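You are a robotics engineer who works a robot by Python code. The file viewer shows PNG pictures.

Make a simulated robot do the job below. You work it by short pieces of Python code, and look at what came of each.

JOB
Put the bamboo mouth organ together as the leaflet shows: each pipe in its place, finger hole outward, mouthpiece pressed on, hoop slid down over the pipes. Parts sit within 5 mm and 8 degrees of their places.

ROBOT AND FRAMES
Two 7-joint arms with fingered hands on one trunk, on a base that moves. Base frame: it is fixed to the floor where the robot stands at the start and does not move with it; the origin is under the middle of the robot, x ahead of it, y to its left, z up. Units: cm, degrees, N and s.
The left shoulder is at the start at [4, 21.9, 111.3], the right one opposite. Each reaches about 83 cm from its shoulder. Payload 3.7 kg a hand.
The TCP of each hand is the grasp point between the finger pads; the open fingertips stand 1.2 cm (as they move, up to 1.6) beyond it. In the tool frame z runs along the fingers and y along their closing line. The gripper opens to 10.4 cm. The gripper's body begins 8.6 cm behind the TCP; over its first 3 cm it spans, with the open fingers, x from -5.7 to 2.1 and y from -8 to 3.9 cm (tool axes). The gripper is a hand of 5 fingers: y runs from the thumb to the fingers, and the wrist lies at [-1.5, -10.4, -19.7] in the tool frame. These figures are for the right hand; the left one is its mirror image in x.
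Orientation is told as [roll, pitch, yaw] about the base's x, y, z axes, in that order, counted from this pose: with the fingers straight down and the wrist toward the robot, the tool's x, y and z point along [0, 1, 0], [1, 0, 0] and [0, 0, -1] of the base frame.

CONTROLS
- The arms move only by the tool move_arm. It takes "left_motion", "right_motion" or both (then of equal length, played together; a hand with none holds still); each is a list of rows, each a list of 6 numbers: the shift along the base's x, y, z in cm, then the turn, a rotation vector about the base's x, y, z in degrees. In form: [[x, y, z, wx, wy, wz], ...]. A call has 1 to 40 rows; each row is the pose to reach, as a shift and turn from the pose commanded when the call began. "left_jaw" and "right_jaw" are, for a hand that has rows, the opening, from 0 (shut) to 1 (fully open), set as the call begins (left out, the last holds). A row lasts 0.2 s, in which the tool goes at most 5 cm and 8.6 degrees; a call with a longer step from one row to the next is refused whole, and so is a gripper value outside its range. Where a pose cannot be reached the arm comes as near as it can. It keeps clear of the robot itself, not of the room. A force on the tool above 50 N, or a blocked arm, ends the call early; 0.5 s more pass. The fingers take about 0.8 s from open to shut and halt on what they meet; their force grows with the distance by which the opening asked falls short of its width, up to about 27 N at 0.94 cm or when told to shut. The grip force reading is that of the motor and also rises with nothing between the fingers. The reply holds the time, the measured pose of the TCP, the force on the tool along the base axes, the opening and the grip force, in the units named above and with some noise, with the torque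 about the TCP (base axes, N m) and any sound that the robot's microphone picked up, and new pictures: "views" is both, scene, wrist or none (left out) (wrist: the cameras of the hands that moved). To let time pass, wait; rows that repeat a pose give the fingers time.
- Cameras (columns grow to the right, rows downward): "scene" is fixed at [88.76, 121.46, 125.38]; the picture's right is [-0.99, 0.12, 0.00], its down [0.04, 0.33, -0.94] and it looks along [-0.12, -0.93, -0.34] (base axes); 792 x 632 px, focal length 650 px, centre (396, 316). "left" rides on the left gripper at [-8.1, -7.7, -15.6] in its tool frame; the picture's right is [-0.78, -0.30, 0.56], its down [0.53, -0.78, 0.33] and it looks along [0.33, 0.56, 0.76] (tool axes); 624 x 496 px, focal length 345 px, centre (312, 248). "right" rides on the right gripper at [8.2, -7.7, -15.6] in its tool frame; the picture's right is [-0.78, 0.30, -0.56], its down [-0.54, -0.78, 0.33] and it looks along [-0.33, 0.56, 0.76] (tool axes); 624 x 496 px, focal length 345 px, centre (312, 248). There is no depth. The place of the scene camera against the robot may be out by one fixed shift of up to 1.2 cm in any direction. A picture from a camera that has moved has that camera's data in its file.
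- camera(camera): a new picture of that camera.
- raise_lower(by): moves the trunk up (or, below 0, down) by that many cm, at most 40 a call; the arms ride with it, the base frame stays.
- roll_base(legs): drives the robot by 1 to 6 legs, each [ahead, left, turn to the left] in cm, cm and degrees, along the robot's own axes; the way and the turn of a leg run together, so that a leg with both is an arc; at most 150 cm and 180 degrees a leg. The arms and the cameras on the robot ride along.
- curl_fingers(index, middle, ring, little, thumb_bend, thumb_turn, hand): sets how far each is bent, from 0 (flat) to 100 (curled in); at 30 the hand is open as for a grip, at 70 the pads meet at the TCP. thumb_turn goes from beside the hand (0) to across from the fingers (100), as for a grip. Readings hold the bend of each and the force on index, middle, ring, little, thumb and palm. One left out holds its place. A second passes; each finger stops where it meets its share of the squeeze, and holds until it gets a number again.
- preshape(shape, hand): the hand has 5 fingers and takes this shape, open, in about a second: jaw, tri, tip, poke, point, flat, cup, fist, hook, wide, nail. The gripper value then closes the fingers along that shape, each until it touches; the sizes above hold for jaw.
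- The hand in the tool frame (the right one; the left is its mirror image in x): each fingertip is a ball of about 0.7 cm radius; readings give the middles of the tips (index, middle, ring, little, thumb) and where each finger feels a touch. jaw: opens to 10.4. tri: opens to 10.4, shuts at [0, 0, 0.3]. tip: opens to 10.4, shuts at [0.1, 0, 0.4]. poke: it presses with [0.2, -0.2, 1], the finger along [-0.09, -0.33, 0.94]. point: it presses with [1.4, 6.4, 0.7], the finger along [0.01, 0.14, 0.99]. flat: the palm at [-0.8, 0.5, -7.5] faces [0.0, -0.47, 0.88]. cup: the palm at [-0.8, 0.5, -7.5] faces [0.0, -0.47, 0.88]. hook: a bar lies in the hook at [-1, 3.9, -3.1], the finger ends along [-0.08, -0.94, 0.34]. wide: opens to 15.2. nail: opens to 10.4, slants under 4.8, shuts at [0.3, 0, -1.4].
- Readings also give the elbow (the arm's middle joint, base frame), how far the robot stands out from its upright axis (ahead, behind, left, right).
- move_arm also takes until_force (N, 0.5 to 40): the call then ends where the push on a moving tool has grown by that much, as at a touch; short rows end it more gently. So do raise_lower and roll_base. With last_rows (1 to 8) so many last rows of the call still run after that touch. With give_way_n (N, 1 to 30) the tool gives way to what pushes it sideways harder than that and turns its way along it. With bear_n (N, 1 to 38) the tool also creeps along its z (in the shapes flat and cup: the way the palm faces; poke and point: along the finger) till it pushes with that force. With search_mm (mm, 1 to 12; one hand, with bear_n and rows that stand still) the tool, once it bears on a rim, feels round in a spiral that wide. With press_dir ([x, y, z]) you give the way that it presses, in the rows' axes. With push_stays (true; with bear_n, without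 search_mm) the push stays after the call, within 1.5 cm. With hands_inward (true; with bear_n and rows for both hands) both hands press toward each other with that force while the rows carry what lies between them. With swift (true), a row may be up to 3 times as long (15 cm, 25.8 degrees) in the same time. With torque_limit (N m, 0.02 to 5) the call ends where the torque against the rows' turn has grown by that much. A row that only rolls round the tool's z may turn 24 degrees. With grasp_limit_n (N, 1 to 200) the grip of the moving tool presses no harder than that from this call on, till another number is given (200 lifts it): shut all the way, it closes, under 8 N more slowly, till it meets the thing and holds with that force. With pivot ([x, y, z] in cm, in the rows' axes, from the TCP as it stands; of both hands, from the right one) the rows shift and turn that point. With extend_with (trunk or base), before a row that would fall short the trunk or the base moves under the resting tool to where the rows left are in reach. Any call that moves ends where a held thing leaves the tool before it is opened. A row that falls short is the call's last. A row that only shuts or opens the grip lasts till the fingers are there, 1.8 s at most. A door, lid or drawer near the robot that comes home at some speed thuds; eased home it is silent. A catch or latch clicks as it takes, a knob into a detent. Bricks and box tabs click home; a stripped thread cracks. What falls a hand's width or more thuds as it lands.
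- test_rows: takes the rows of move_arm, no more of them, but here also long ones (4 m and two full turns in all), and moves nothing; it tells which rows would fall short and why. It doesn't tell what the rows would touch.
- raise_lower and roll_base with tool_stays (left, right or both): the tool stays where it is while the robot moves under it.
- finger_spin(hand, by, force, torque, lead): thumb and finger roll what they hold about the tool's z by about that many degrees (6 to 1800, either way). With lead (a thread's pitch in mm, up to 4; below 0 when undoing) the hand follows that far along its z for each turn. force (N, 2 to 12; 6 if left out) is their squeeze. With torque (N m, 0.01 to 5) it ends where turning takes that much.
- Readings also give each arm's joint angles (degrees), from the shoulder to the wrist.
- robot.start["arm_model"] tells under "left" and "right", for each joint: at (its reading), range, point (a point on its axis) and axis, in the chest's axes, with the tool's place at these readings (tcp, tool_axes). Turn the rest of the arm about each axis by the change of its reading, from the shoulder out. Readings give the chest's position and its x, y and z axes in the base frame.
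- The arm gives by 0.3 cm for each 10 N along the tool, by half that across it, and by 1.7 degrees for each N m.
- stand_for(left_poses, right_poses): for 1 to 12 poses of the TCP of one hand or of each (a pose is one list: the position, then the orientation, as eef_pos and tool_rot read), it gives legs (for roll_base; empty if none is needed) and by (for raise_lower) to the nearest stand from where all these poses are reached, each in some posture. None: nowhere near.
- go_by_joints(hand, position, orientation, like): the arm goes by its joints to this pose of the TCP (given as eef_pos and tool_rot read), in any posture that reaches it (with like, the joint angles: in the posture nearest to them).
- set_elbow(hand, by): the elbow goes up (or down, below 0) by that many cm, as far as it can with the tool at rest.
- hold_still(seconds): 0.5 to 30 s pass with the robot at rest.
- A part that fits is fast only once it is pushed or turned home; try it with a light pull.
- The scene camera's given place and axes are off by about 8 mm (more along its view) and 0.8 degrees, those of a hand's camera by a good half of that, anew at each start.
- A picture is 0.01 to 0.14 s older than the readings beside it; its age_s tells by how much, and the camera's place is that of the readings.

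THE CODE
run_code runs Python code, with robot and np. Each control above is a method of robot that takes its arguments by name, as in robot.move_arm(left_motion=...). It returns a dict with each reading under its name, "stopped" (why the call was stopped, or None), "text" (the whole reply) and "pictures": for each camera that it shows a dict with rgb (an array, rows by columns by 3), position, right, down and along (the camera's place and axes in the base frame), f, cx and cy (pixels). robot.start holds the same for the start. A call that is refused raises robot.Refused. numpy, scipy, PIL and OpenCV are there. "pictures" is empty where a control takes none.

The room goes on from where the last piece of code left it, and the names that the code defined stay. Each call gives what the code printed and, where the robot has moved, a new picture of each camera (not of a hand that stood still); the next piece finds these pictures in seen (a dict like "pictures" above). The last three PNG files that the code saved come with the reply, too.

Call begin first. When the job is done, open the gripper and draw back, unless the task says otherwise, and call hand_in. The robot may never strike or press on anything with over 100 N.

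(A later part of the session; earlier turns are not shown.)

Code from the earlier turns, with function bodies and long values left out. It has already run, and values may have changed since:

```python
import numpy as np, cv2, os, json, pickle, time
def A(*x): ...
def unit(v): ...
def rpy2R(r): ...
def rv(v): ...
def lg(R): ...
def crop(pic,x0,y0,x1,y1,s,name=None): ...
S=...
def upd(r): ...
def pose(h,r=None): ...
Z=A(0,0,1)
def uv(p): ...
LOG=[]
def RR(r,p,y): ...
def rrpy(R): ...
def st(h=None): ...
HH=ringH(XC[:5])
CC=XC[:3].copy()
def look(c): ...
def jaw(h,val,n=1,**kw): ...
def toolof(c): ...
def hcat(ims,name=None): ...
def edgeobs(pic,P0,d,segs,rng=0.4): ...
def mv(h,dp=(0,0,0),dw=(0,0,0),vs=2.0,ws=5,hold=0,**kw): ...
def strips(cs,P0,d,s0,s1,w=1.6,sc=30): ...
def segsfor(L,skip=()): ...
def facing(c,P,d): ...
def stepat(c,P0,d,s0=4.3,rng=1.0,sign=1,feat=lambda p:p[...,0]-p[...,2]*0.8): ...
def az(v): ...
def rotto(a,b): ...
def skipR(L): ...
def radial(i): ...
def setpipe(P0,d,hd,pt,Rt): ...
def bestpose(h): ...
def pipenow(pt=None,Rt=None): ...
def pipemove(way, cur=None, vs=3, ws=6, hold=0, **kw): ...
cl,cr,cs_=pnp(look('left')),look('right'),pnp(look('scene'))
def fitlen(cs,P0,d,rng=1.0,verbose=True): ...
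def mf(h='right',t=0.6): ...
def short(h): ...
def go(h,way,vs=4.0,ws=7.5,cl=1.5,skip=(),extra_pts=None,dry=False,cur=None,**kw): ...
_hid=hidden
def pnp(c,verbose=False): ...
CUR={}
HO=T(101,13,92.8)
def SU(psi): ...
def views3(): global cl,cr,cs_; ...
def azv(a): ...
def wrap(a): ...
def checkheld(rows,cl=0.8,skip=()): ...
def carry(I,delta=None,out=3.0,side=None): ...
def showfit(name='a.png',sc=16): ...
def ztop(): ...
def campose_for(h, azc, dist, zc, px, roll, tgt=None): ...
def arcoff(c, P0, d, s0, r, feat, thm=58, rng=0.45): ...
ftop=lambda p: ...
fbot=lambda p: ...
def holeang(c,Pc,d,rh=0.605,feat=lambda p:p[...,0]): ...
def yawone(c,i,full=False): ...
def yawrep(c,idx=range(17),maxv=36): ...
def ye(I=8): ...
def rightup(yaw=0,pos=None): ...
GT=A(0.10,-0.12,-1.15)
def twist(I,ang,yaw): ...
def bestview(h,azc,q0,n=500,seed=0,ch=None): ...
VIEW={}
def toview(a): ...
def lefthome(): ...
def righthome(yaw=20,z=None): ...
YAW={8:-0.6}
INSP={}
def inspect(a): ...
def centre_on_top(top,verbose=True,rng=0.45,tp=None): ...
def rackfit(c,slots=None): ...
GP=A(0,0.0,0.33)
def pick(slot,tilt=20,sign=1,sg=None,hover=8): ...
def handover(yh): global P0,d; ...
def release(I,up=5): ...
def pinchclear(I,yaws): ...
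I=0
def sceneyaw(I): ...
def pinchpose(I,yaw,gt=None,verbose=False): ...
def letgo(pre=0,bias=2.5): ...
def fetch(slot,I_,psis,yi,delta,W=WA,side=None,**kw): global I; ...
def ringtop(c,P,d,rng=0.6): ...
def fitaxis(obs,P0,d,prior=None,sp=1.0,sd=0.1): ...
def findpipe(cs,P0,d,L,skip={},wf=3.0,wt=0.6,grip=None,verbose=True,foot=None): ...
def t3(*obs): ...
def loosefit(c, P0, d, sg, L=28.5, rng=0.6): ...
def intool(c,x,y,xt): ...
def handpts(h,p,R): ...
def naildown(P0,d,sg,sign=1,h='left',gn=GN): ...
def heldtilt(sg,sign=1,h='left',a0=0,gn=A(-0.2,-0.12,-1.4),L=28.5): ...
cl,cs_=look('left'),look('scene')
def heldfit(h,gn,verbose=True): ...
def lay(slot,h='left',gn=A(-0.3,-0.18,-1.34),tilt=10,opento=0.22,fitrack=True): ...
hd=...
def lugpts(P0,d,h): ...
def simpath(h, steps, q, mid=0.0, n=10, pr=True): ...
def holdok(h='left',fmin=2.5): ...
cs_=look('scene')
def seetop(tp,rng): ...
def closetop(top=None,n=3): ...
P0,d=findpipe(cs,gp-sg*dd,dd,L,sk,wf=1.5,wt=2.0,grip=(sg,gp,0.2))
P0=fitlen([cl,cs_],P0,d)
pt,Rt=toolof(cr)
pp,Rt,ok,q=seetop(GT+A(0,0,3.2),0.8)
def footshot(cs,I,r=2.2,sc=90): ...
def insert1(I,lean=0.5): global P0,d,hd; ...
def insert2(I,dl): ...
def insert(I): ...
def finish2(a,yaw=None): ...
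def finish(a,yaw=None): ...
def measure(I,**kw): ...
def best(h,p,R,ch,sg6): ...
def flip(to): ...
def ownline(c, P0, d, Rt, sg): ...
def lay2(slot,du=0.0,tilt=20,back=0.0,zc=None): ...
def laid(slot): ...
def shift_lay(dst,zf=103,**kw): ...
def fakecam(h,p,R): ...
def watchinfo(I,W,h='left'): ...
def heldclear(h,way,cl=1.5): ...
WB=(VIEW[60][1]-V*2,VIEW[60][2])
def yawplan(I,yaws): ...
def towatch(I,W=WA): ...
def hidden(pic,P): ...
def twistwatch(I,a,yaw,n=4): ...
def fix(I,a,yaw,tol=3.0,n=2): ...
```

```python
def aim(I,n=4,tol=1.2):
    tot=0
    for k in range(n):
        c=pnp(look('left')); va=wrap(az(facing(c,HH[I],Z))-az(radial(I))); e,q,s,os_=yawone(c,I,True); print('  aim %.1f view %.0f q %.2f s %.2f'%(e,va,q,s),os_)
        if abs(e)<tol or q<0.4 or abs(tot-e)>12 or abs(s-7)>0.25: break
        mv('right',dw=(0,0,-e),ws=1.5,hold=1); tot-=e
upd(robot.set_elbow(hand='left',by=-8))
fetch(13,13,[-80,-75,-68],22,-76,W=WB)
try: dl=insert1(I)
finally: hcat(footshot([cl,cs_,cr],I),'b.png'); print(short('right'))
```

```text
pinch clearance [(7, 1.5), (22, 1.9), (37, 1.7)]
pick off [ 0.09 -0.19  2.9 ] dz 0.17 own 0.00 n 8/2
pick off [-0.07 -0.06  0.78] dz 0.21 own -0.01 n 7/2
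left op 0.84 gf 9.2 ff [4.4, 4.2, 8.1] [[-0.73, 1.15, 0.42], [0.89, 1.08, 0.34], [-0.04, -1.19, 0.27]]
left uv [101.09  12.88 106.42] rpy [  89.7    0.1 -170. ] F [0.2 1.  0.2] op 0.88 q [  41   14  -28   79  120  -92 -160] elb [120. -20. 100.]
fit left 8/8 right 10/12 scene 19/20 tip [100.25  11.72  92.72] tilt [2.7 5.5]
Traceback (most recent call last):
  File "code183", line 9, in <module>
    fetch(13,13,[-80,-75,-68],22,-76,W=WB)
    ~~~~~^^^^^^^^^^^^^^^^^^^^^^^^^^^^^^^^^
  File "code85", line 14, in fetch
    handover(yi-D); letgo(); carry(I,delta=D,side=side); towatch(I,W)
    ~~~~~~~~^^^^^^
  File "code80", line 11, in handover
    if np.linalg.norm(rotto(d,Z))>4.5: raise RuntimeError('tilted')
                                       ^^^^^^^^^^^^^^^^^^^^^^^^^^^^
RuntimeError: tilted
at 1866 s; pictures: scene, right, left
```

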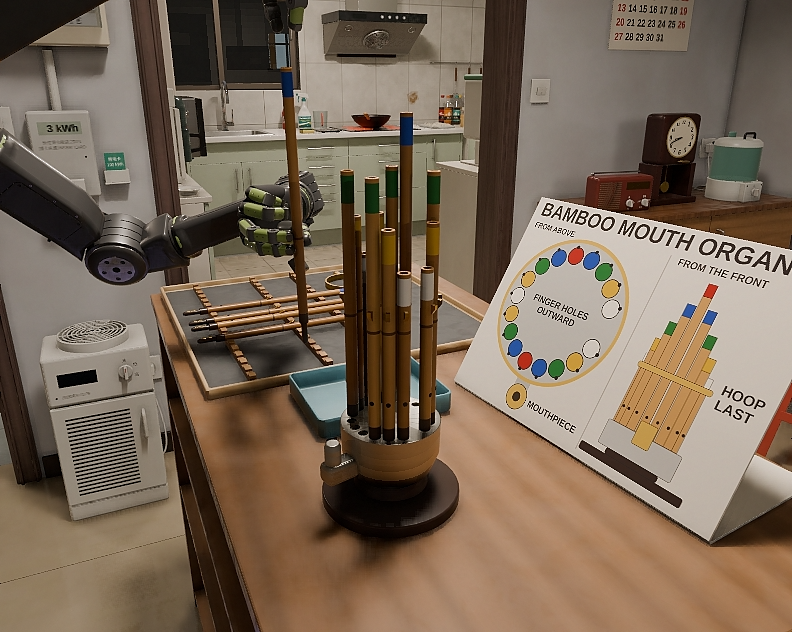

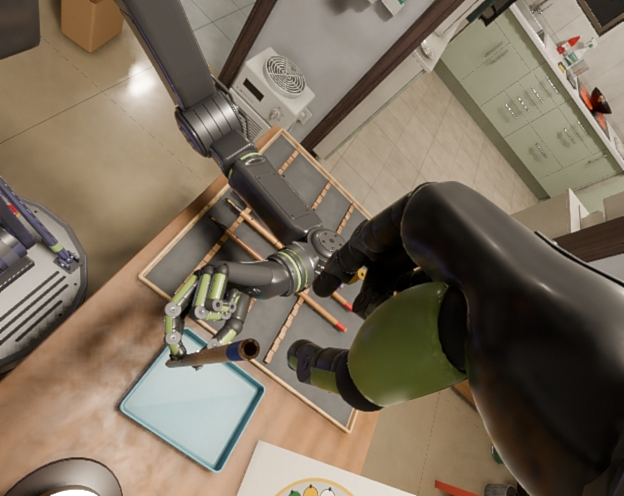

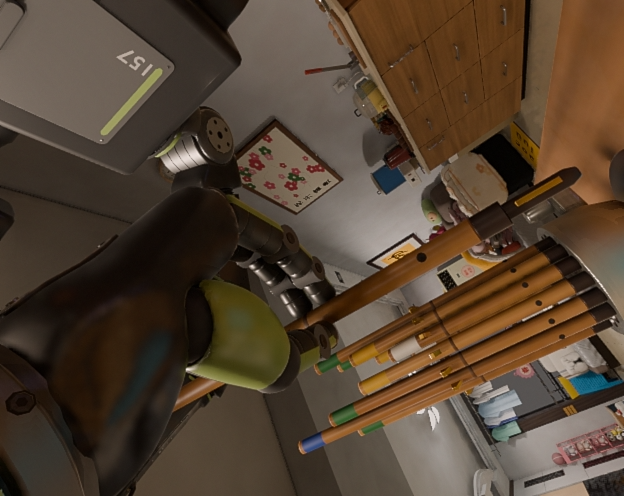

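```python
print(short('left'),S['last'].get('left_touch'))
def meas_left():
    global P0,d
    L=CUR['L']; sg=CUR['sg']; sk=dict(scene=[(sg-3,sg+3)],right=[(0,sg+4)],left=[(sg-1.5,99)])
    mf('left',0.5); cs=views3(); pl,Rl=toolof(cl); gp=pl+Rl@GP; dd=Rl@CUR.get('dt2',A(1.,0,0))
    P0,d=findpipe(cs,gp-sg*dd,dd,L,sk,wf=1.3,wt=2.2,grip=(sg,gp,0.1)); P0=fitlen([cl,cs_],P0,d,verbose=False); CUR['dt2']=Rl.T@d
    return pl,Rl
def handover(yh):
    global P0,d
    L=CUR['L']; sg=CUR['sg']
    jaw('right',0.26)
    p,R=pose('right'); zt=max(HO[2]+L+4.5,ztop()+4)
    go('right',[(A(p[0],p[1],max(p[2],zt)),R),(A(HO[0],HO[1],zt),RR(0,0,yh))])
    pl,Rl=meas_left(); w=rotto(d,Z)
    if np.linalg.norm(w)>9: raise RuntimeError('tilted')
    if np.linalg.norm(w)>2.5:
        p,R=pose('left'); go('left',[(p,rv(w)@R)],ws=1.5); meas_left()
        if np.linalg.norm(rotto(d,Z))>3: raise RuntimeError('still tilted')
    top=P0+L*d; pt,Rt=toolof(cr); Rn=rv(rotto(-Rt[:,2],d))@Rt
    mv('right',top-Rn@GT+d*3.2-pt,dw=lg(Rn@Rt.T),vs=1,ws=1.5,hold=2)
    pp,Rt,ok,q=seetop(GT+A(0,0,3.2),0.8); print(' top',pp,round(q,2))
    if not ok: raise RuntimeError('top not seen')
    mv('right',Rt@((pp-GT)*A(1,1,0)+A(0,0,0.6)),hold=0)
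    pt,Rt=bestpose('right'); dz=(Rt.T@(top-pt))[2]-GT[2]
    r=mv('right',Rt@A(0,0,dz),vs=0.6,until_force=3,hold=2)
    if r['stopped']: raise RuntimeError('touch at top')
    pt,Rt=bestpose('right'); dz=(Rt.T@(top-pt))[2]-GT[2]
    if abs(dz)>0.2: mv('right',Rt@A(0,0,dz),hold=2)
    closetop()
CUR['dt2']=toolof(cl)[1].T@d
handover(98); letgo(); carry(I,delta=-76); towatch(I,WB)
try: dl=insert1(I)
finally: hcat(footshot([cl,cs_,cr],I),'b.png'); print(short('right'))
```

```text
op 0.90 gf 9.2 ff [4.2, 2.9, 7.1] [[-0.88, 1.01, 0.41], [0.95, 1.15, 0.31], [-0.02, -1.23, 0.22]] [[-0.85, 0.48, 0.54], [0.88, 0.62, 0.49], None, None, [-0.07, -0.7, 0.41]]
fit left 7/8 right 9/11 scene 18/20 tip [100.62  12.24  92.71] tilt [1.  3.1]
fit left 5/7 right 10/12 scene 18/20 tip [100.19  12.32  92.72] tilt [2.5 2.8]
Traceback (most recent call last):
  File "code184", line 32, in <module>
    handover(98); letgo(); carry(I,delta=-76); towatch(I,WB)
    ~~~~~~~~^^^^
  File "code184", line 19, in handover
    if np.linalg.norm(rotto(d,Z))>3: raise RuntimeError('still tilted')
                                     ^^^^^^^^^^^^^^^^^^^^^^^^^^^^^^^^^^
RuntimeError: still tilted
at 1870 s; pictures: scene, left
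```

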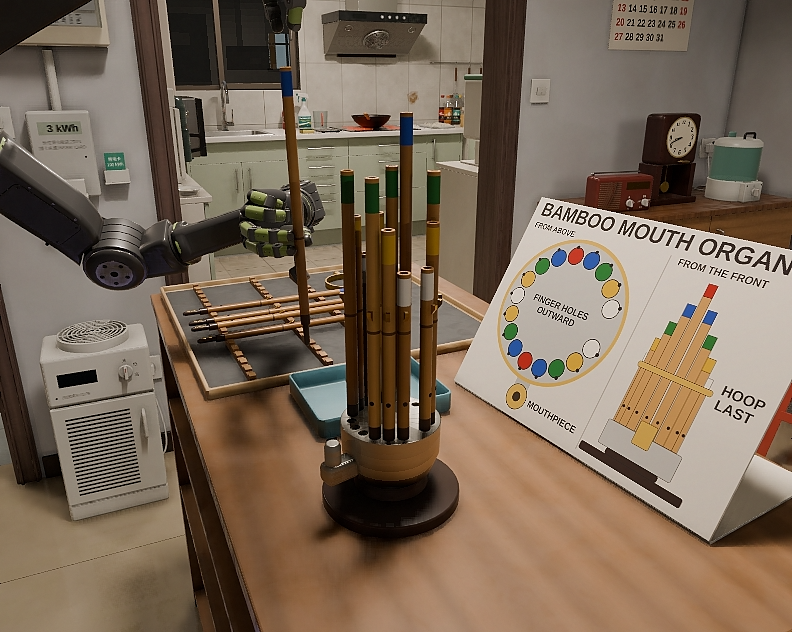

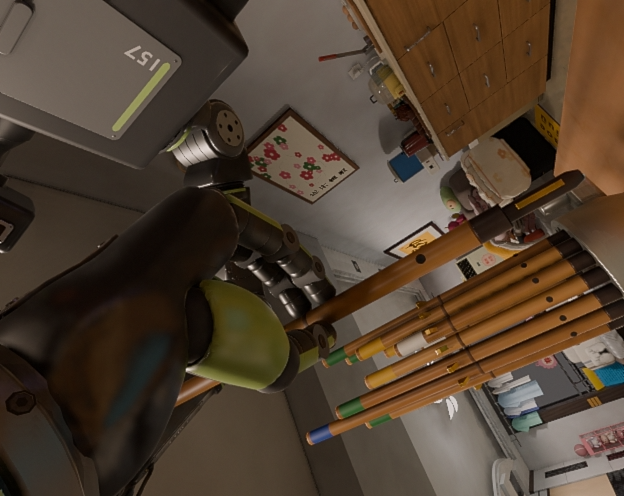

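```python
for k in range(8):
    meas_left(); print('   ',S['last']['t'],uv(P0+33.5*d).round(2),short('left'))
```

```text
fit left 5/8 right 10/12 scene 18/20 tip [100.23  12.59  92.76] tilt [2.3 1.7]
    1870.5 [101.59  13.57 126.08] op 0.94 gf 9.0 ff [3.6, 3.8, 7.3] [[-0.88, 1.01, 0.41], [1.0, 1.1, 0.37], [0.03, -1.06, 0.21]]
fit left 7/7 right 10/12 scene 18/20 tip [100.24  12.59  92.75] tilt [2.3 1.7]
    1871.0 [101.59  13.58 126.07] op 0.94 gf 8.9 ff [3.5, 3.9, 7.4] [[-0.88, 1.01, 0.41], [1.0, 1.1, 0.37], [0.03, -1.06, 0.21]]
fit left 7/8 right 10/12 scene 18/20 tip [100.46  12.72  92.74] tilt [1.4 1.2]
    1871.5 [101.25  13.4  126.07] op 0.94 gf 8.9 ff [3.9, 3.4, 7.5] [[-0.88, 1.01, 0.41], [1.0, 1.1, 0.37], [0.03, -1.06, 0.21]]
fit left 7/8 right 10/12 scene 18/20 tip [100.47  12.72  92.74] tilt [1.4 1.2]
    1872.0 [101.25  13.4  126.07] op 0.94 gf 8.4 ff [3.7, 3.6, 7.4] [[-0.88, 1.01, 0.41], [1.0, 1.1, 0.37], [0.03, -1.06, 0.21]]
fit left 6/8 right 10/12 scene 19/20 tip [100.47  12.72  92.75] tilt [1.4 1.2]
    1872.5 [101.25  13.4  126.07] op 0.94 gf 9.2 ff [3.8, 3.6, 7.4] [[-0.88, 1.01, 0.41], [1.0, 1.1, 0.37], [0.03, -1.06, 0.21]]
fit left 7/8 right 10/12 scene 19/20 tip [100.46  12.72  92.75] tilt [1.4 1.2]
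    1873.0 [101.26  13.4  126.07] op 0.94 gf 9.0 ff [3.7, 3.4, 7.4] [[-0.88, 1.01, 0.41], [1.0, 1.1, 0.37], [0.03, -1.06, 0.21]]
fit left 7/8 right 10/12 scene 19/20 tip [100.47  12.72  92.74] tilt [1.4 1.2]
    1873.5 [101.26  13.4  126.07] op 0.94 gf 8.7 ff [3.8, 3.4, 7.5] [[-0.88, 1.01, 0.41], [1.0, 1.1, 0.37], [0.03, -1.06, 0.21]]
fit left 7/8 right 10/12 scene 19/20 tip [100.47  12.72  92.74] tilt [1.4 1.2]
    1874.0 [101.25  13.4  126.07] op 0.94 gf 9.4 ff [3.9, 3.5, 7.4] [[-0.88, 1.01, 0.41], [1.0, 1.1, 0.37], [0.03, -1.06, 0.21]]
at 1874 s; pictures: scene
```

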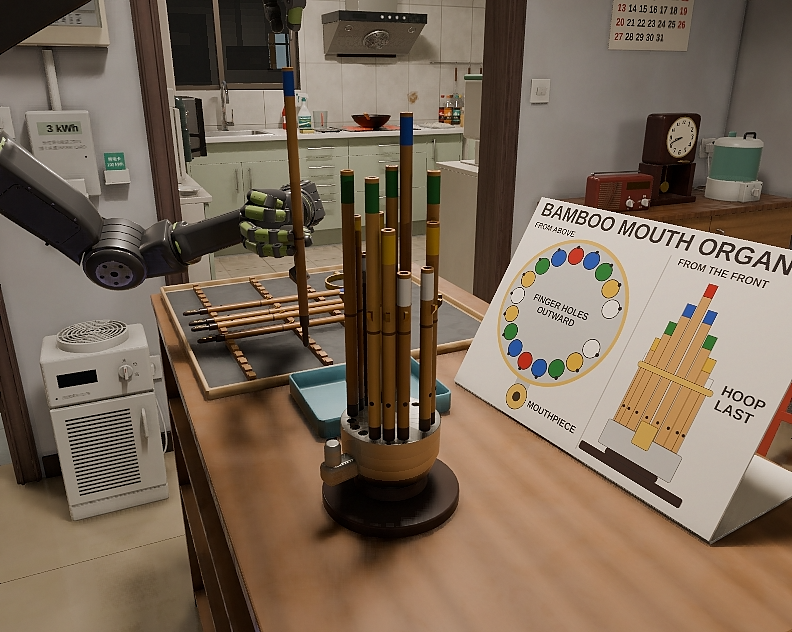

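```python
handover(98); letgo(); carry(I,delta=-76); towatch(I,WB)
try: dl=insert1(I)
finally: hcat(footshot([cl,cs_,cr],I),'b.png'); print(short('right'))
```

```text
fit left 7/8 right 10/12 scene 20/20 tip [100.45  12.66  92.75] tilt [1.5 1.5]
 top [ 0.21 -0.23  2.05] 0.91
pinch [ 0.1  -0.09 -1.15] -> [ 0.08 -0.22 -1.15] 0.89 op 0.48 gf 5.3 ff [6.0, 6.1] [[0.07, 1.11, 0.46], [0.01, -1.23, 0.34]]
 hole az 90.9 view 13 q 0.58 s 6.96 n 8
fit left 1/13 right 18/21 scene 20/23 tip [100.78  12.79  92.57] tilt [0.2 1.7]
 hole az 92.3 view 11 q 0.57 s 6.94 n 9
top in tool [-0.04 -0.17 -0.94]
turn -85 arc -95
right uv [ 90.19  32.41 124.94] rpy [-1.3  0.  12.7] F [ 0.4 -0.4 -0.5] op 0.61 q [ 126   46 -101   86   95  -74   28] elb [123.  53. 136.]
op 0.61 gf 2.8 ff [3.9, 3.9] [[0.09, 1.03, 0.41], [0.03, -1.23, 0.27]]
held clearance 12.8
fit left 8/9 right 6/6 scene 23/23 tip [90.51 32.03 92.43] tilt [-0.1  0.7]
   vs model [ 0.12 -0.46  0.07] tip-hole [3.11 0.25 0.97]
fit left 4/8 right 0/0 scene 3/3 tip [93.41 32.5  92.03] tilt [ 0.4 -0.6]
   vs model [-0.28  0.08 -0.32] tip-hole [ 0.19 -0.04  0.18]
fit left 9/9 right 4/6 scene 3/3 tip [93.65 32.75 92.18] tilt [-0.1 -0.9]
   vs model [-0.03  0.12 -0.08] tip-hole [-0.07 -0.27  0.57]
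fit left 5/8 right 2/2 scene 3/3 tip [93.57 33.   92.05] tilt [ 0.2 -1.5]
   vs model [-0.08  0.28  0.22] tip-hole [-0.01 -0.51  0.74]
fit left 3/9 right 0/0 scene 2/2 tip [93.27 32.61 91.98] tilt [ 0.5 -0.9]
   vs model [-0.32  0.1  -0.5 ] tip-hole [ 0.33 -0.15 -0.05]
op 0.54 gf 3.2 ff [3.8, 3.9] [[0.08, 1.03, 0.39], [0.04, -1.24, 0.44]]
Traceback (most recent call last):
  File "code186", line 3, in <module>
    try: dl=insert1(I)
            ~~~~~~~^^^
  File "code150", line 17, in insert1
    raise RuntimeError('no convergence')
RuntimeError: no convergence
at 1911 s; pictures: scene, right, left, a.png, b.png
```

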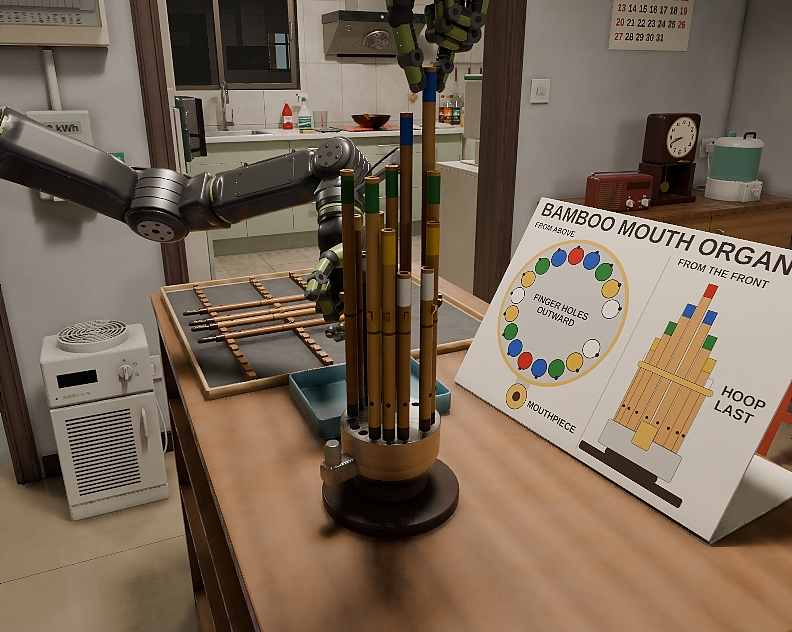

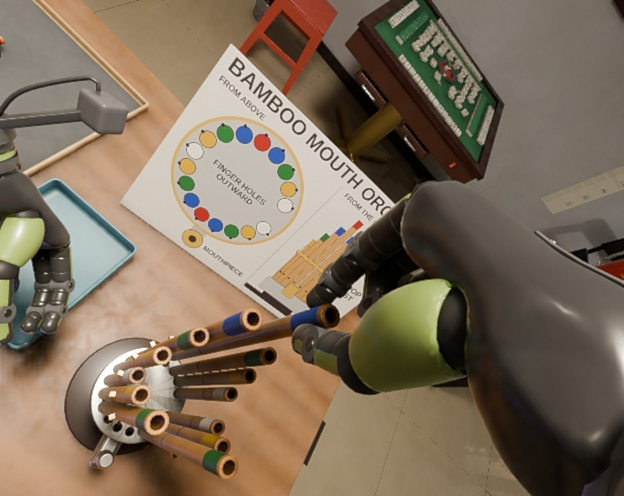

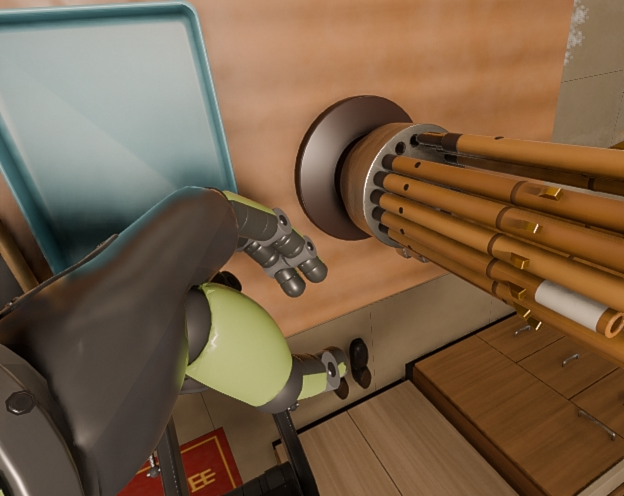

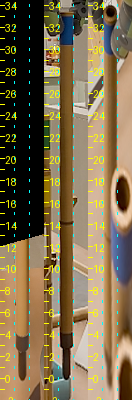

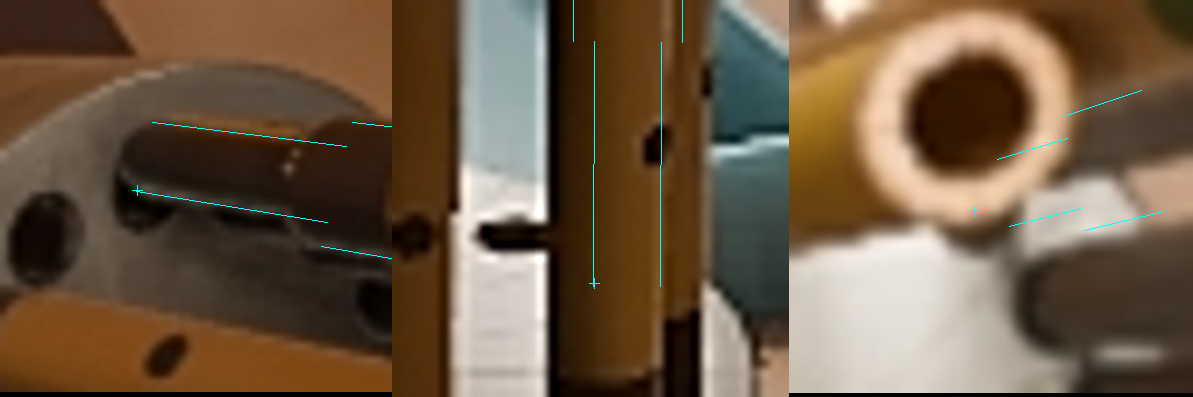

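```python
mv('right',Z*0.6,vs=0.3,hold=1); print(short('right'),mf())
def measureK(I,ztool=None,verbose=True,wf=0.5):
    # foot position with the pipe's length in the pinch held fixed; left camera gives lateral and, by the collar's height, depth
    global pt,Rt,P0,d,hd
    L=CUR['L']; mf('right',0.7); cs=views3(); pt,Rt=toolof(cr); Pm,dm,hd=pipenow(pt,Rt)
    top=pt+Rt@CUR['topt']; d=unit(top-Pm); P0=top-L*d
    for it,rng in enumerate((wf,0.25,0.2)):
        ob=[o for o in edgeobs(cl,P0,d,segsfor(min(L,16)),rng) if o['q']>0.6]
        n=ob[0]['n']; a=np.median([o['c']*(L/(L-o['s']))*(o['n']@n) for o in ob]); P0=P0+a*n; d=unit(top-P0); P0=top-L*d
        ds,g=stepat(cl,P0,d,s0=4.4,rng=0.9 if it==0 else 0.4); m=facing(cl,P0+4.4*d,d); v_=unit(cl['position']-(P0+4.4*d)); de=-ds*(v_@m)/(v_@d)*L/(L-4.4)
        P0=P0+de*m; d=unit(top-P0); P0=top-L*d
    orr=[(round(o['s']),round(float(o['c']),2)) for c in (cr,cs_) for o in edgeobs(c,P0,d,segsfor(L,skipR(L).get(c['cam'],())),0.3)]
    if verbose: print('K: n %d g %.0f'%(len(ob),g),'vs model',uv(P0-Pm).round(2),'tip-hole',np.round([(P0-HH[I])@radial(I),(P0-HH[I])@np.cross(Z,radial(I)),P0[2]-CC[2]],2),'tilt',np.round(uv(d)[:2]*57.3,1),'others',orr)
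    setpipe(P0,d,hd,pt,Rt)
CUR['topt']=A(-0.04,-0.17,-1.01)
measureK(I); measureK(I); hcat(footshot([cl,cs_,cr],I),'b.png')
```

```text
op 0.54 gf 2.3 ff [3.9, 4.0] [[0.08, 1.03, 0.39], [0.04, -1.24, 0.44]] [ 0.03 -0.22 -0.39]
K: n 8 g 69 vs model [-0.22 -0.37  0.38] tip-hole [0.33 0.41 1.57] tilt [ 0.3 -0.1] others [(26, -0.03), (26, 0.0), (28, 0.01), (29, 0.02)]
K: n 9 g 67 vs model [-0.07 -0.09  0.  ] tip-hole [0.4  0.5  1.58] tilt [0.4 0.1] others [(26, -0.05), (26, 0.01), (28, 0.02), (29, 0.03)]
at 1914 s; pictures: scene, right, b.png
```

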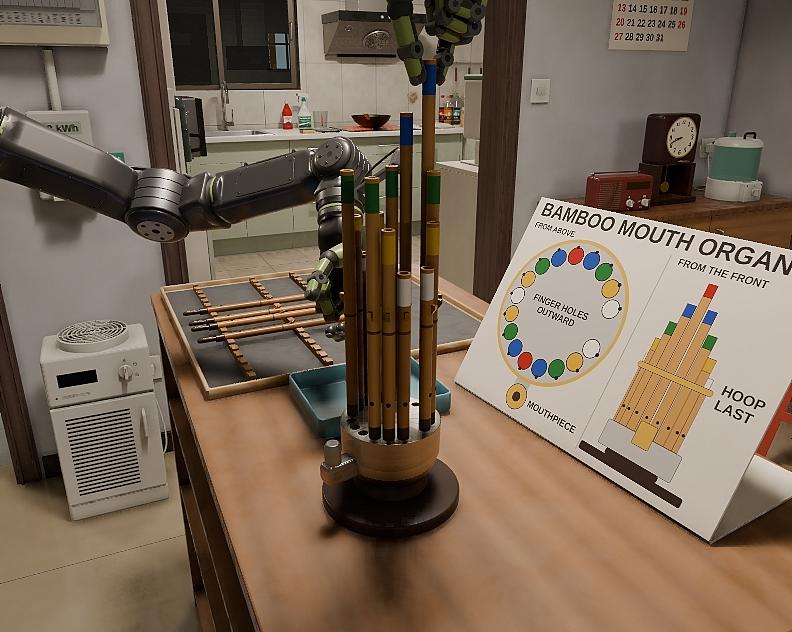

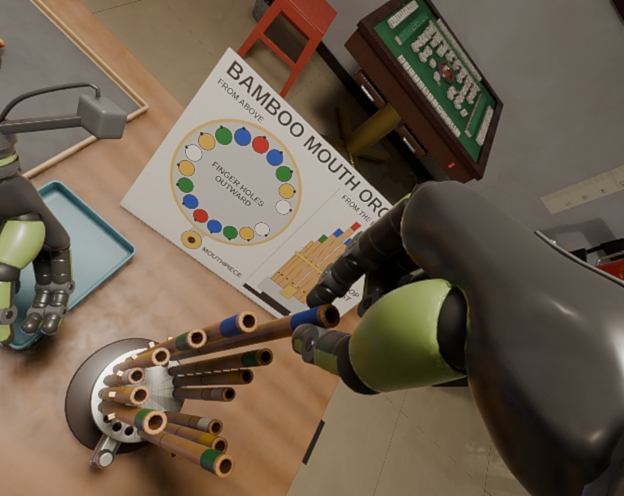

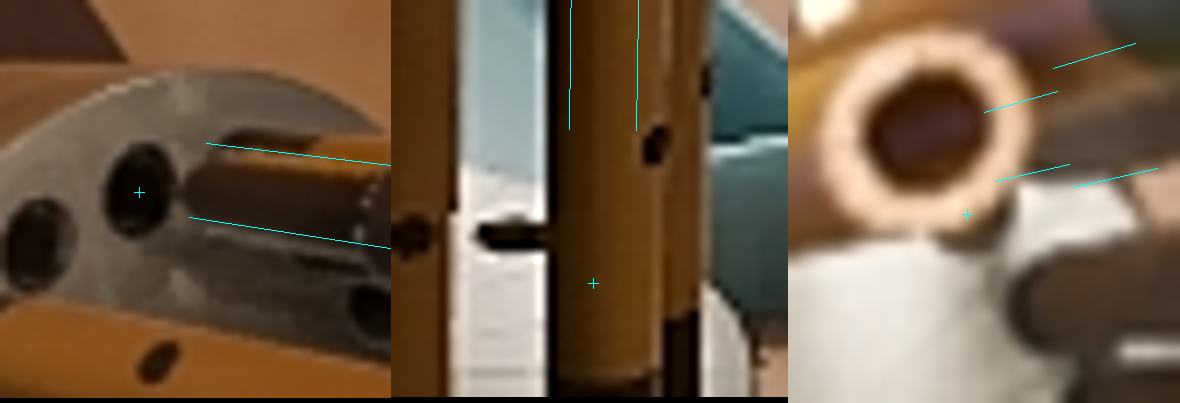

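```python
def centreK(I,dl,tg,n=5):
    L=CUR['L']
    for k in range(n):
        e=(P0-tg); et=(P0+L*d-tg-L*dl)*A(1,1,0)
        if k>0 and np.linalg.norm(e[:2])<0.12+0.015*k and np.linalg.norm(et)<0.2+0.03*k: return dl
        g=1.0 if k==0 else 0.7
        pipemove([(tg+e*(1-g),unit(dl+(d-dl)*(1-g)),radial(I))],cur=(pt,Rt),vs=0.4,ws=1,hold=1); measureK(I,wf=0.35)
    raise RuntimeError('no convergence')
aw=unit(HH[13]-HH[14]); dl=unit(Z+0.008*aw)
try: centreK(I,dl,HH[I]+Z*0.55+aw*0.04)
finally: hcat(footshot([cl,cs_,cr],I),'b.png')
```

```text
K: n 9 g 57 vs model [-0.12  0.08  0.  ] tip-hole [ 0.2  -0.06  0.54] tilt [ 0.3 -0.5] others [(1, -0.1), (2, -0.14), (26, -0.01), (28, 0.0), (29, -0.01)]
K: n 9 g 2 vs model [-0.27 -0.76  0.01] tip-hole [0.51 0.79 0.56] tilt [0.8 0.9] others [(26, 0.16), (28, 0.1), (29, 0.05)]
K: n 10 g 47 vs model [-0.61 -1.86  0.06] tip-hole [0.84 1.99 0.53] tilt [1.2 3.1] others [(28, 0.19), (26, 0.09), (28, 0.03), (29, -0.02)]
K: n 9 g 54 vs model [-0.51 -1.58  0.06] tip-hole [0.89 2.08 0.67] tilt [1.  3.2] others [(26, 0.16), (28, 0.11), (29, 0.06)]
K: n 9 g 56 vs model [-0.79 -1.3   0.06] tip-hole [1.03 1.98 0.62] tilt [1.6 3. ] others [(26, 0.19), (28, 0.14), (29, 0.11)]
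Traceback (most recent call last):
  File "code188", line 11, in <module>
    try: centreK(I,dl,HH[I]+Z*0.55+aw*0.04)
         ~~~~~~~^^^^^^^^^^^^^^^^^^^^^^^^^^^
  File "code188", line 9, in centreK
    raise RuntimeError('no convergence')
RuntimeError: no convergence
at 1922 s; pictures: scene, right, b.png
```

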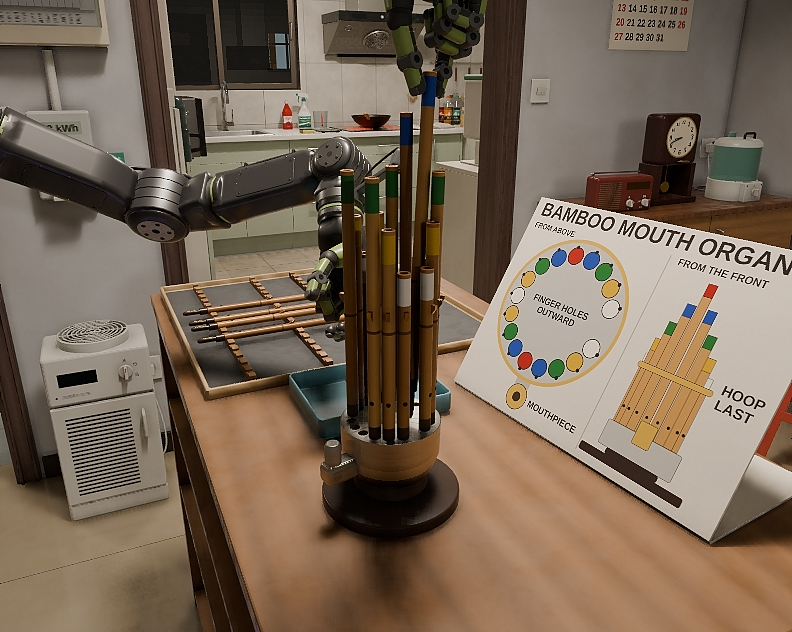

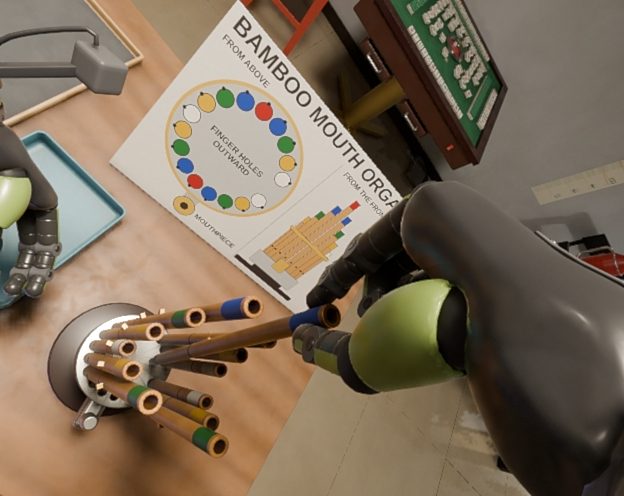

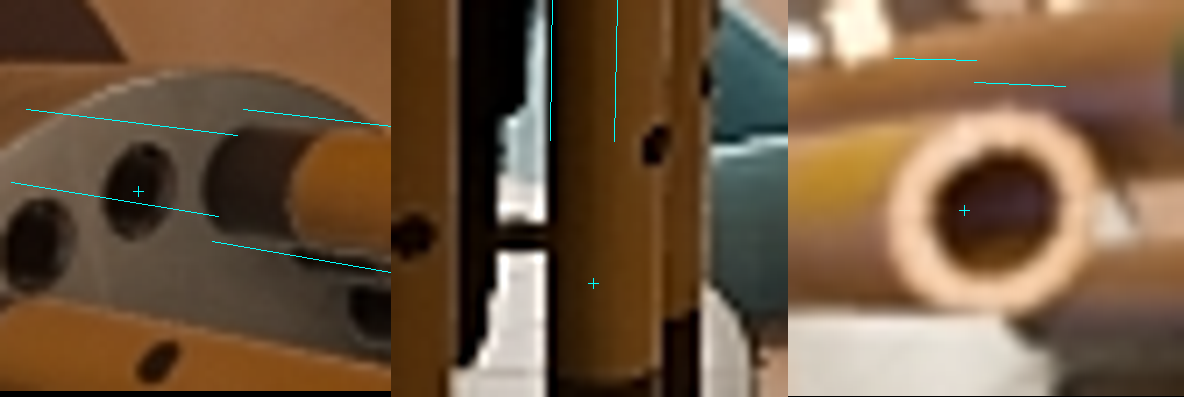

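```python
print(short('right'),S['last'].get('right_touch'),mf()); st('right')
rs=[c for c in LOG if c.get('cam')=='right' and c['st']['t']>1914.5]
ps=[(c['st']['t'],A(c['st']['right_eef_pos']),rpy2R(c['st']['right_tool_rot'])) for c in rs]
for t,p,R in ps: print(t,uv(p).round(2),rrpy(R).round(1))
crop(look('scene'),330,60,480,460,3).save('a.png'); crop(look('left'),350,100,624,260,5).save('b.png')
```

```text
op 0.39 gf 3.0 ff [3.4, 3.4] [[0.19, 1.1, 0.57], [-0.01, -1.31, 0.38]] [[-0.13, 0.61, 0.55], None, None, None, [-0.04, -0.67, 0.41]] [ 0.01 -0.16 -0.08]
right uv [ 93.44  32.33 124.57] rpy [-7.2  4.7 11.8] F [-0.7  0.3 -0.6] op 0.39 q [ 130   45 -104   91   95  -81   31] elb [124.  52. 137.]
1915.7 [ 93.41  32.22 124.54] [-1.9  1.  12.8]
1917.1 [ 93.39  32.2  124.5 ] [-1.9  1.1 12.3]
1918.6 [ 93.37  32.24 124.5 ] [-2.7  2.  12.7]
1920.3 [ 93.22  32.21 124.62] [-5.   3.5 12.6]
1921.9 [ 93.44  32.34 124.57] [-7.2  4.7 11.8]
at 1923 s; pictures: scene, a.png, b.png
```

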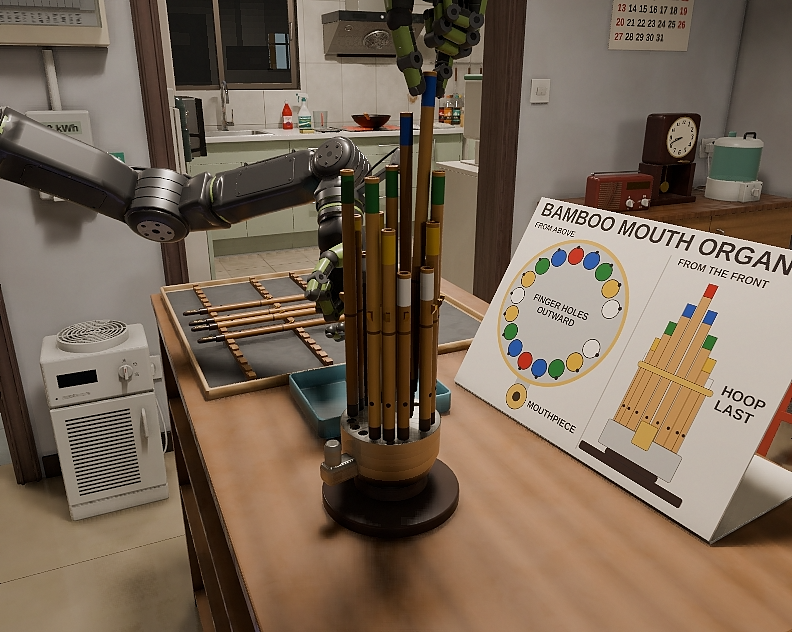

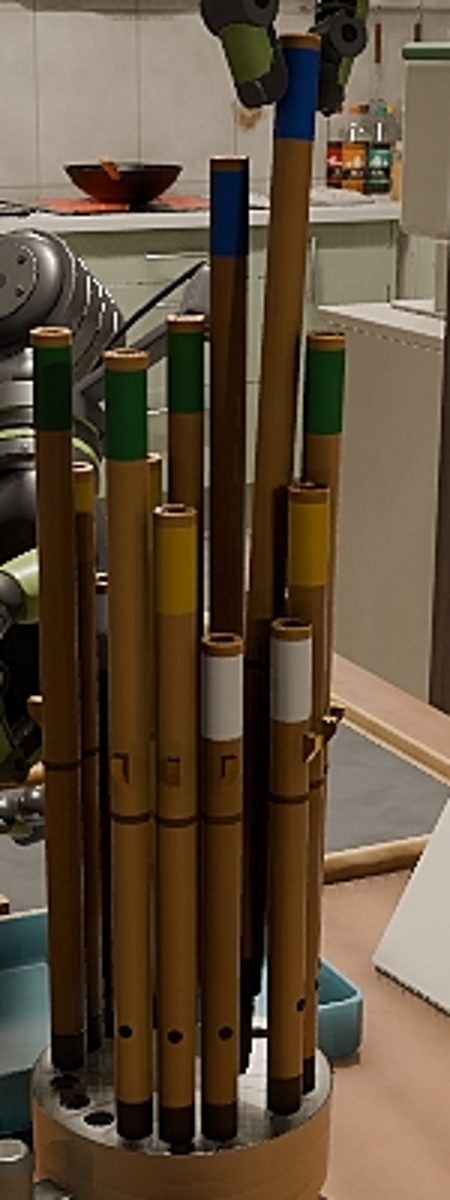

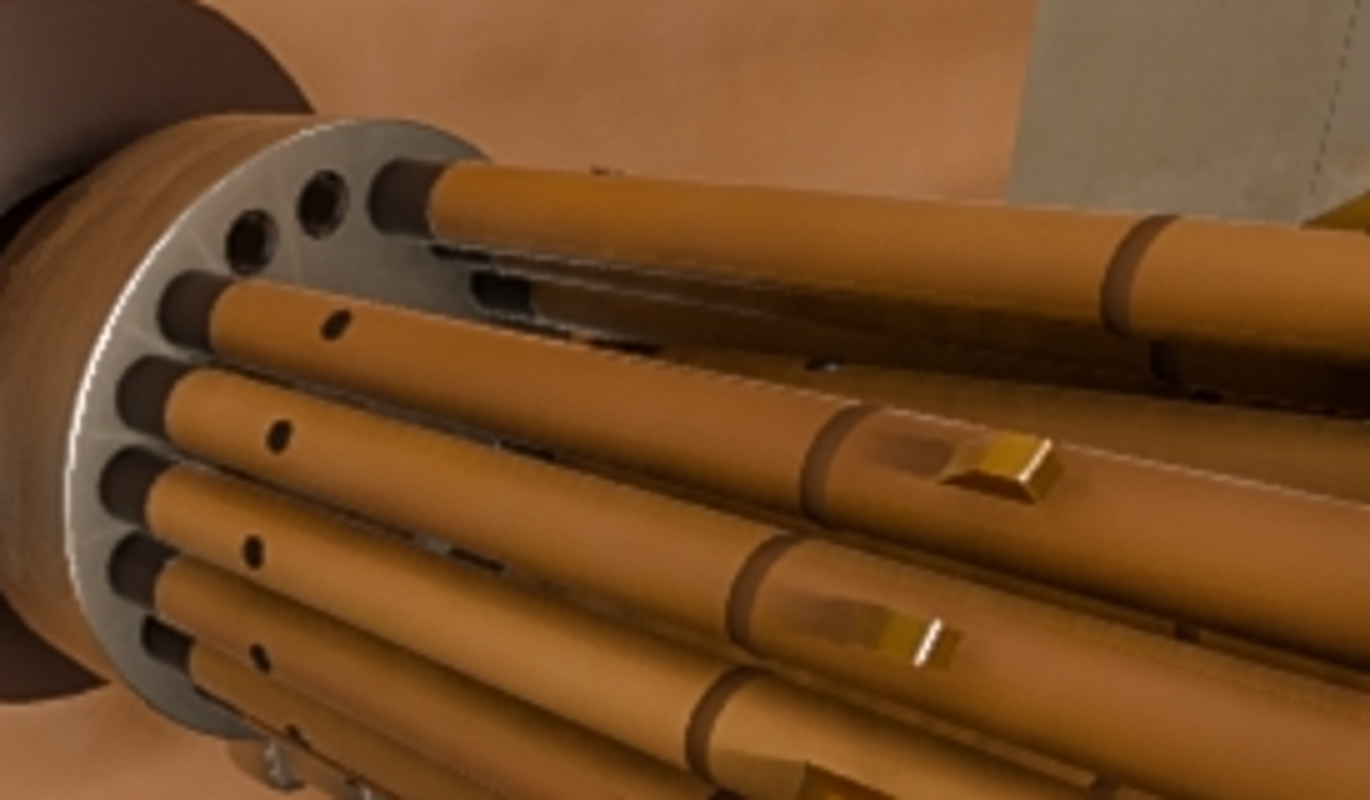

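```python
for k in (3,2,1):
    t,p,R=ps[k]; p0,R0_=pose('right'); mv('right',p-p0+Z*0.1,dw=lg(R@R0_.T),vs=0.3,ws=0.5,hold=1); print(short('right'),S['last'].get('right_touch'))
mf(); st('right')
crop(look('scene'),330,60,480,460,3).save('a.png'); crop(look('left'),350,100,624,260,5).save('b.png')
```

```text
op 0.39 gf 3.4 ff [3.4, 3.5] [[0.19, 1.1, 0.57], [-0.01, -1.31, 0.38]] [[-0.08, 0.6, 0.5], None, None, None, [-0.09, -0.7, 0.36]]
op 0.39 gf 2.8 ff [3.4, 3.5] [[0.19, 1.1, 0.57], [-0.01, -1.31, 0.38]] [[-0.07, 0.6, 0.52], None, None, None, [-0.12, -0.74, 0.4]]
op 0.39 gf 2.8 ff [3.3, 3.5] [[0.19, 1.1, 0.57], [-0.01, -1.31, 0.38]] [[-0.16, 0.62, 0.43], None, None, None, [-0.09, -0.71, 0.42]]
right uv [ 93.27  32.21 124.55] rpy [-1.7  1.1 12.1] F [ 0.   0.4 -0.3] op 0.39 q [ 129   49 -102   93   96  -76   32] elb [124.  54. 136.]
at 1928 s; pictures: scene, right, a.png, b.png
```

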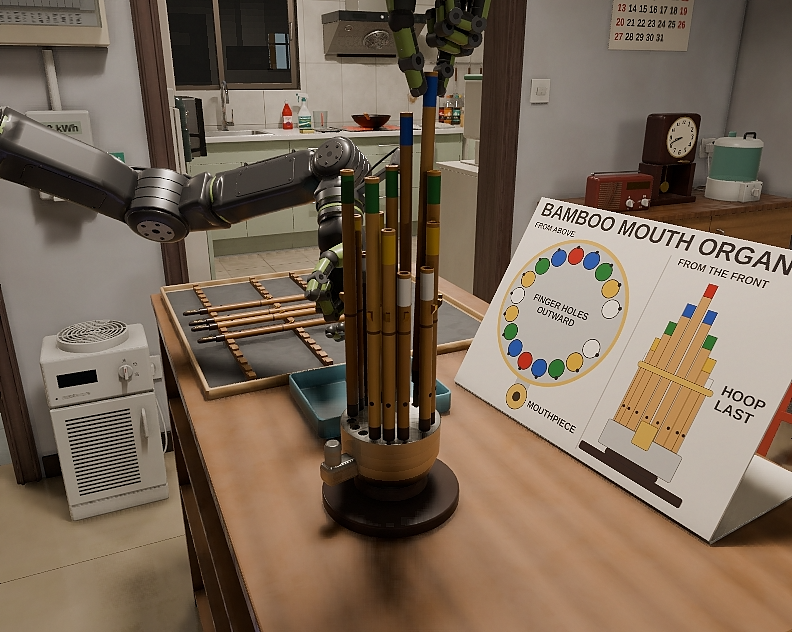

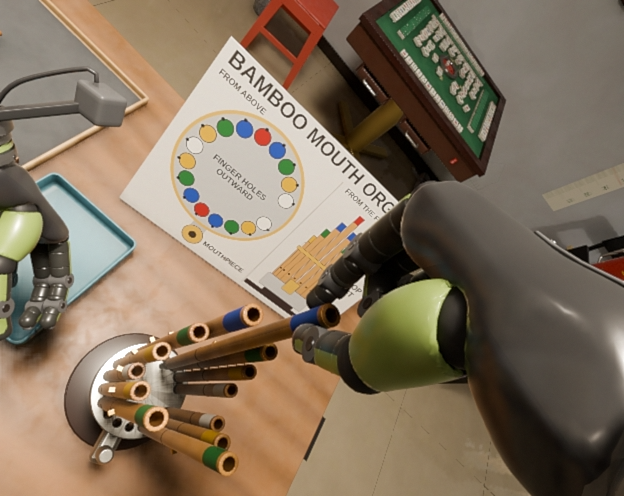

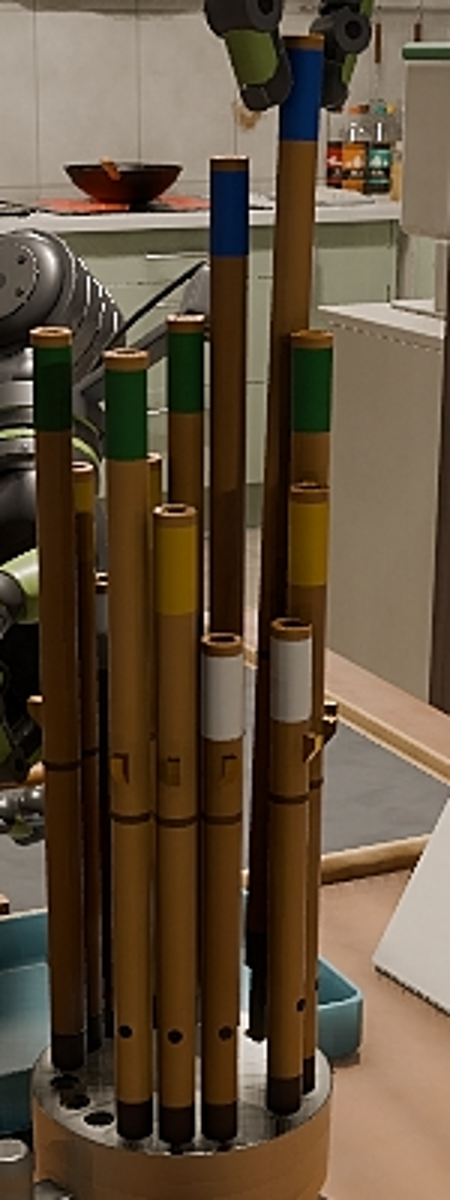

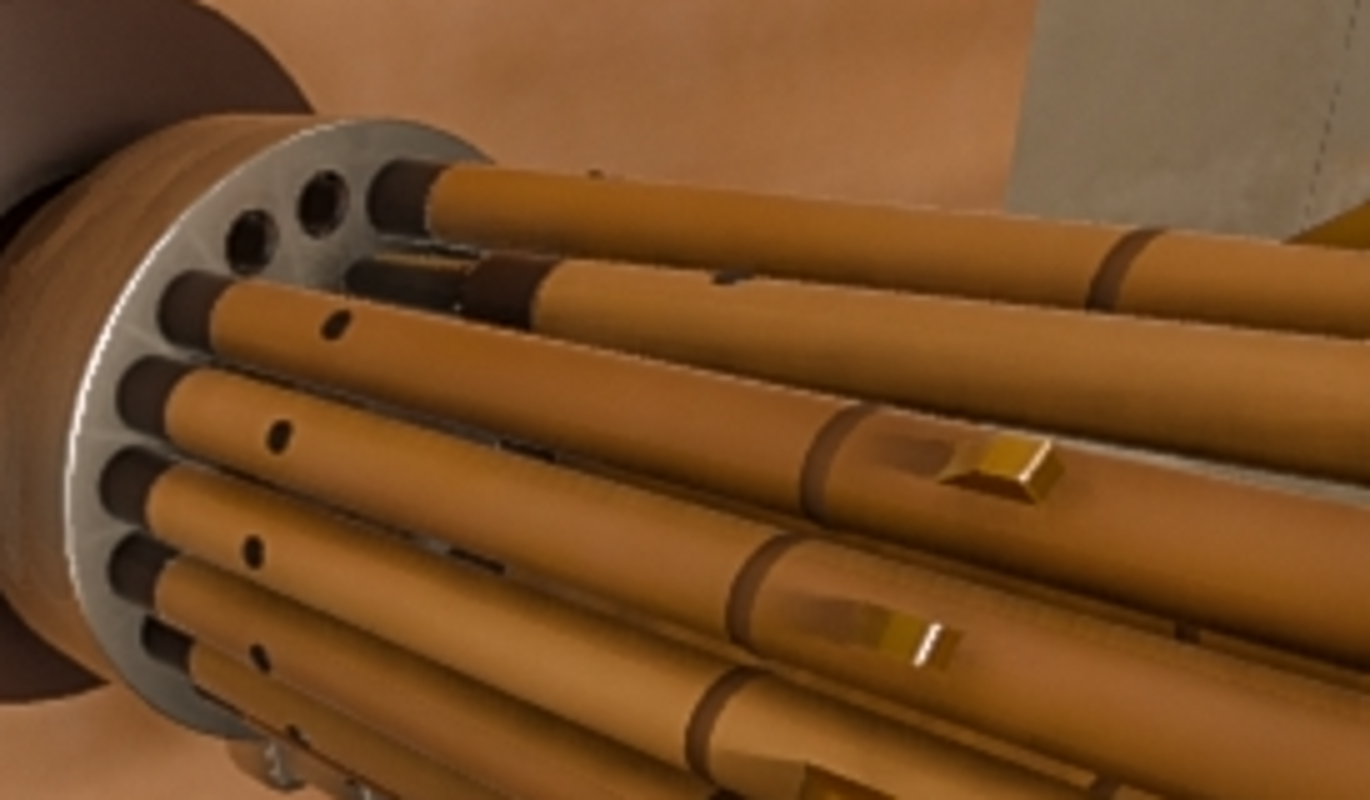

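```python
L=CUR['L']; cs=views3(); pt,Rt=toolof(cr); top=pt+Rt@CUR['topt']; hd=pipenow(pt,Rt)[2]
Pg=HH[I]-radial(I)*1.2+Z*0.6; dg=unit(top-Pg); Pg=top-L*dg
_h=hidden; hidden=_hid
try:
    P0,d=findpipe(cs,Pg,dg,L,{'scene':[(12,26),(L-3,L)],'right':skipR(L)['right'],'left':[(9,L)]},wf=0.6,wt=0.3,grip=(L-1.2,top-1.2*dg,0.1))
    Pf=fitlen([cl,cs_],P0,d,rng=0.5)
finally: hidden=_h
print('tip-hole',np.round([(Pf-HH[I])@radial(I),(Pf-HH[I])@np.cross(Z,radial(I)),Pf[2]-CC[2]],2),'top in tool',Rt.T@(Pf+L*d-pt))
hcat(footshot([cl,cs_,cr],I),'b.png'); hcat(strips([cl,cs_,cr],P0,d,-2,L+1,2.0,20),'a.png')
```

```text
fit left 5/6 right 18/21 scene 8/8 tip [94.64 32.69 92.13] tilt [-2.  -0.6]
len [('left', -0.08, 59), ('scene', 0.03, 10)]
tip-hole [-1.06 -0.14  0.55] top in tool [-0.1  -0.16 -0.95]
at 1928 s; pictures: b.png, a.png
```

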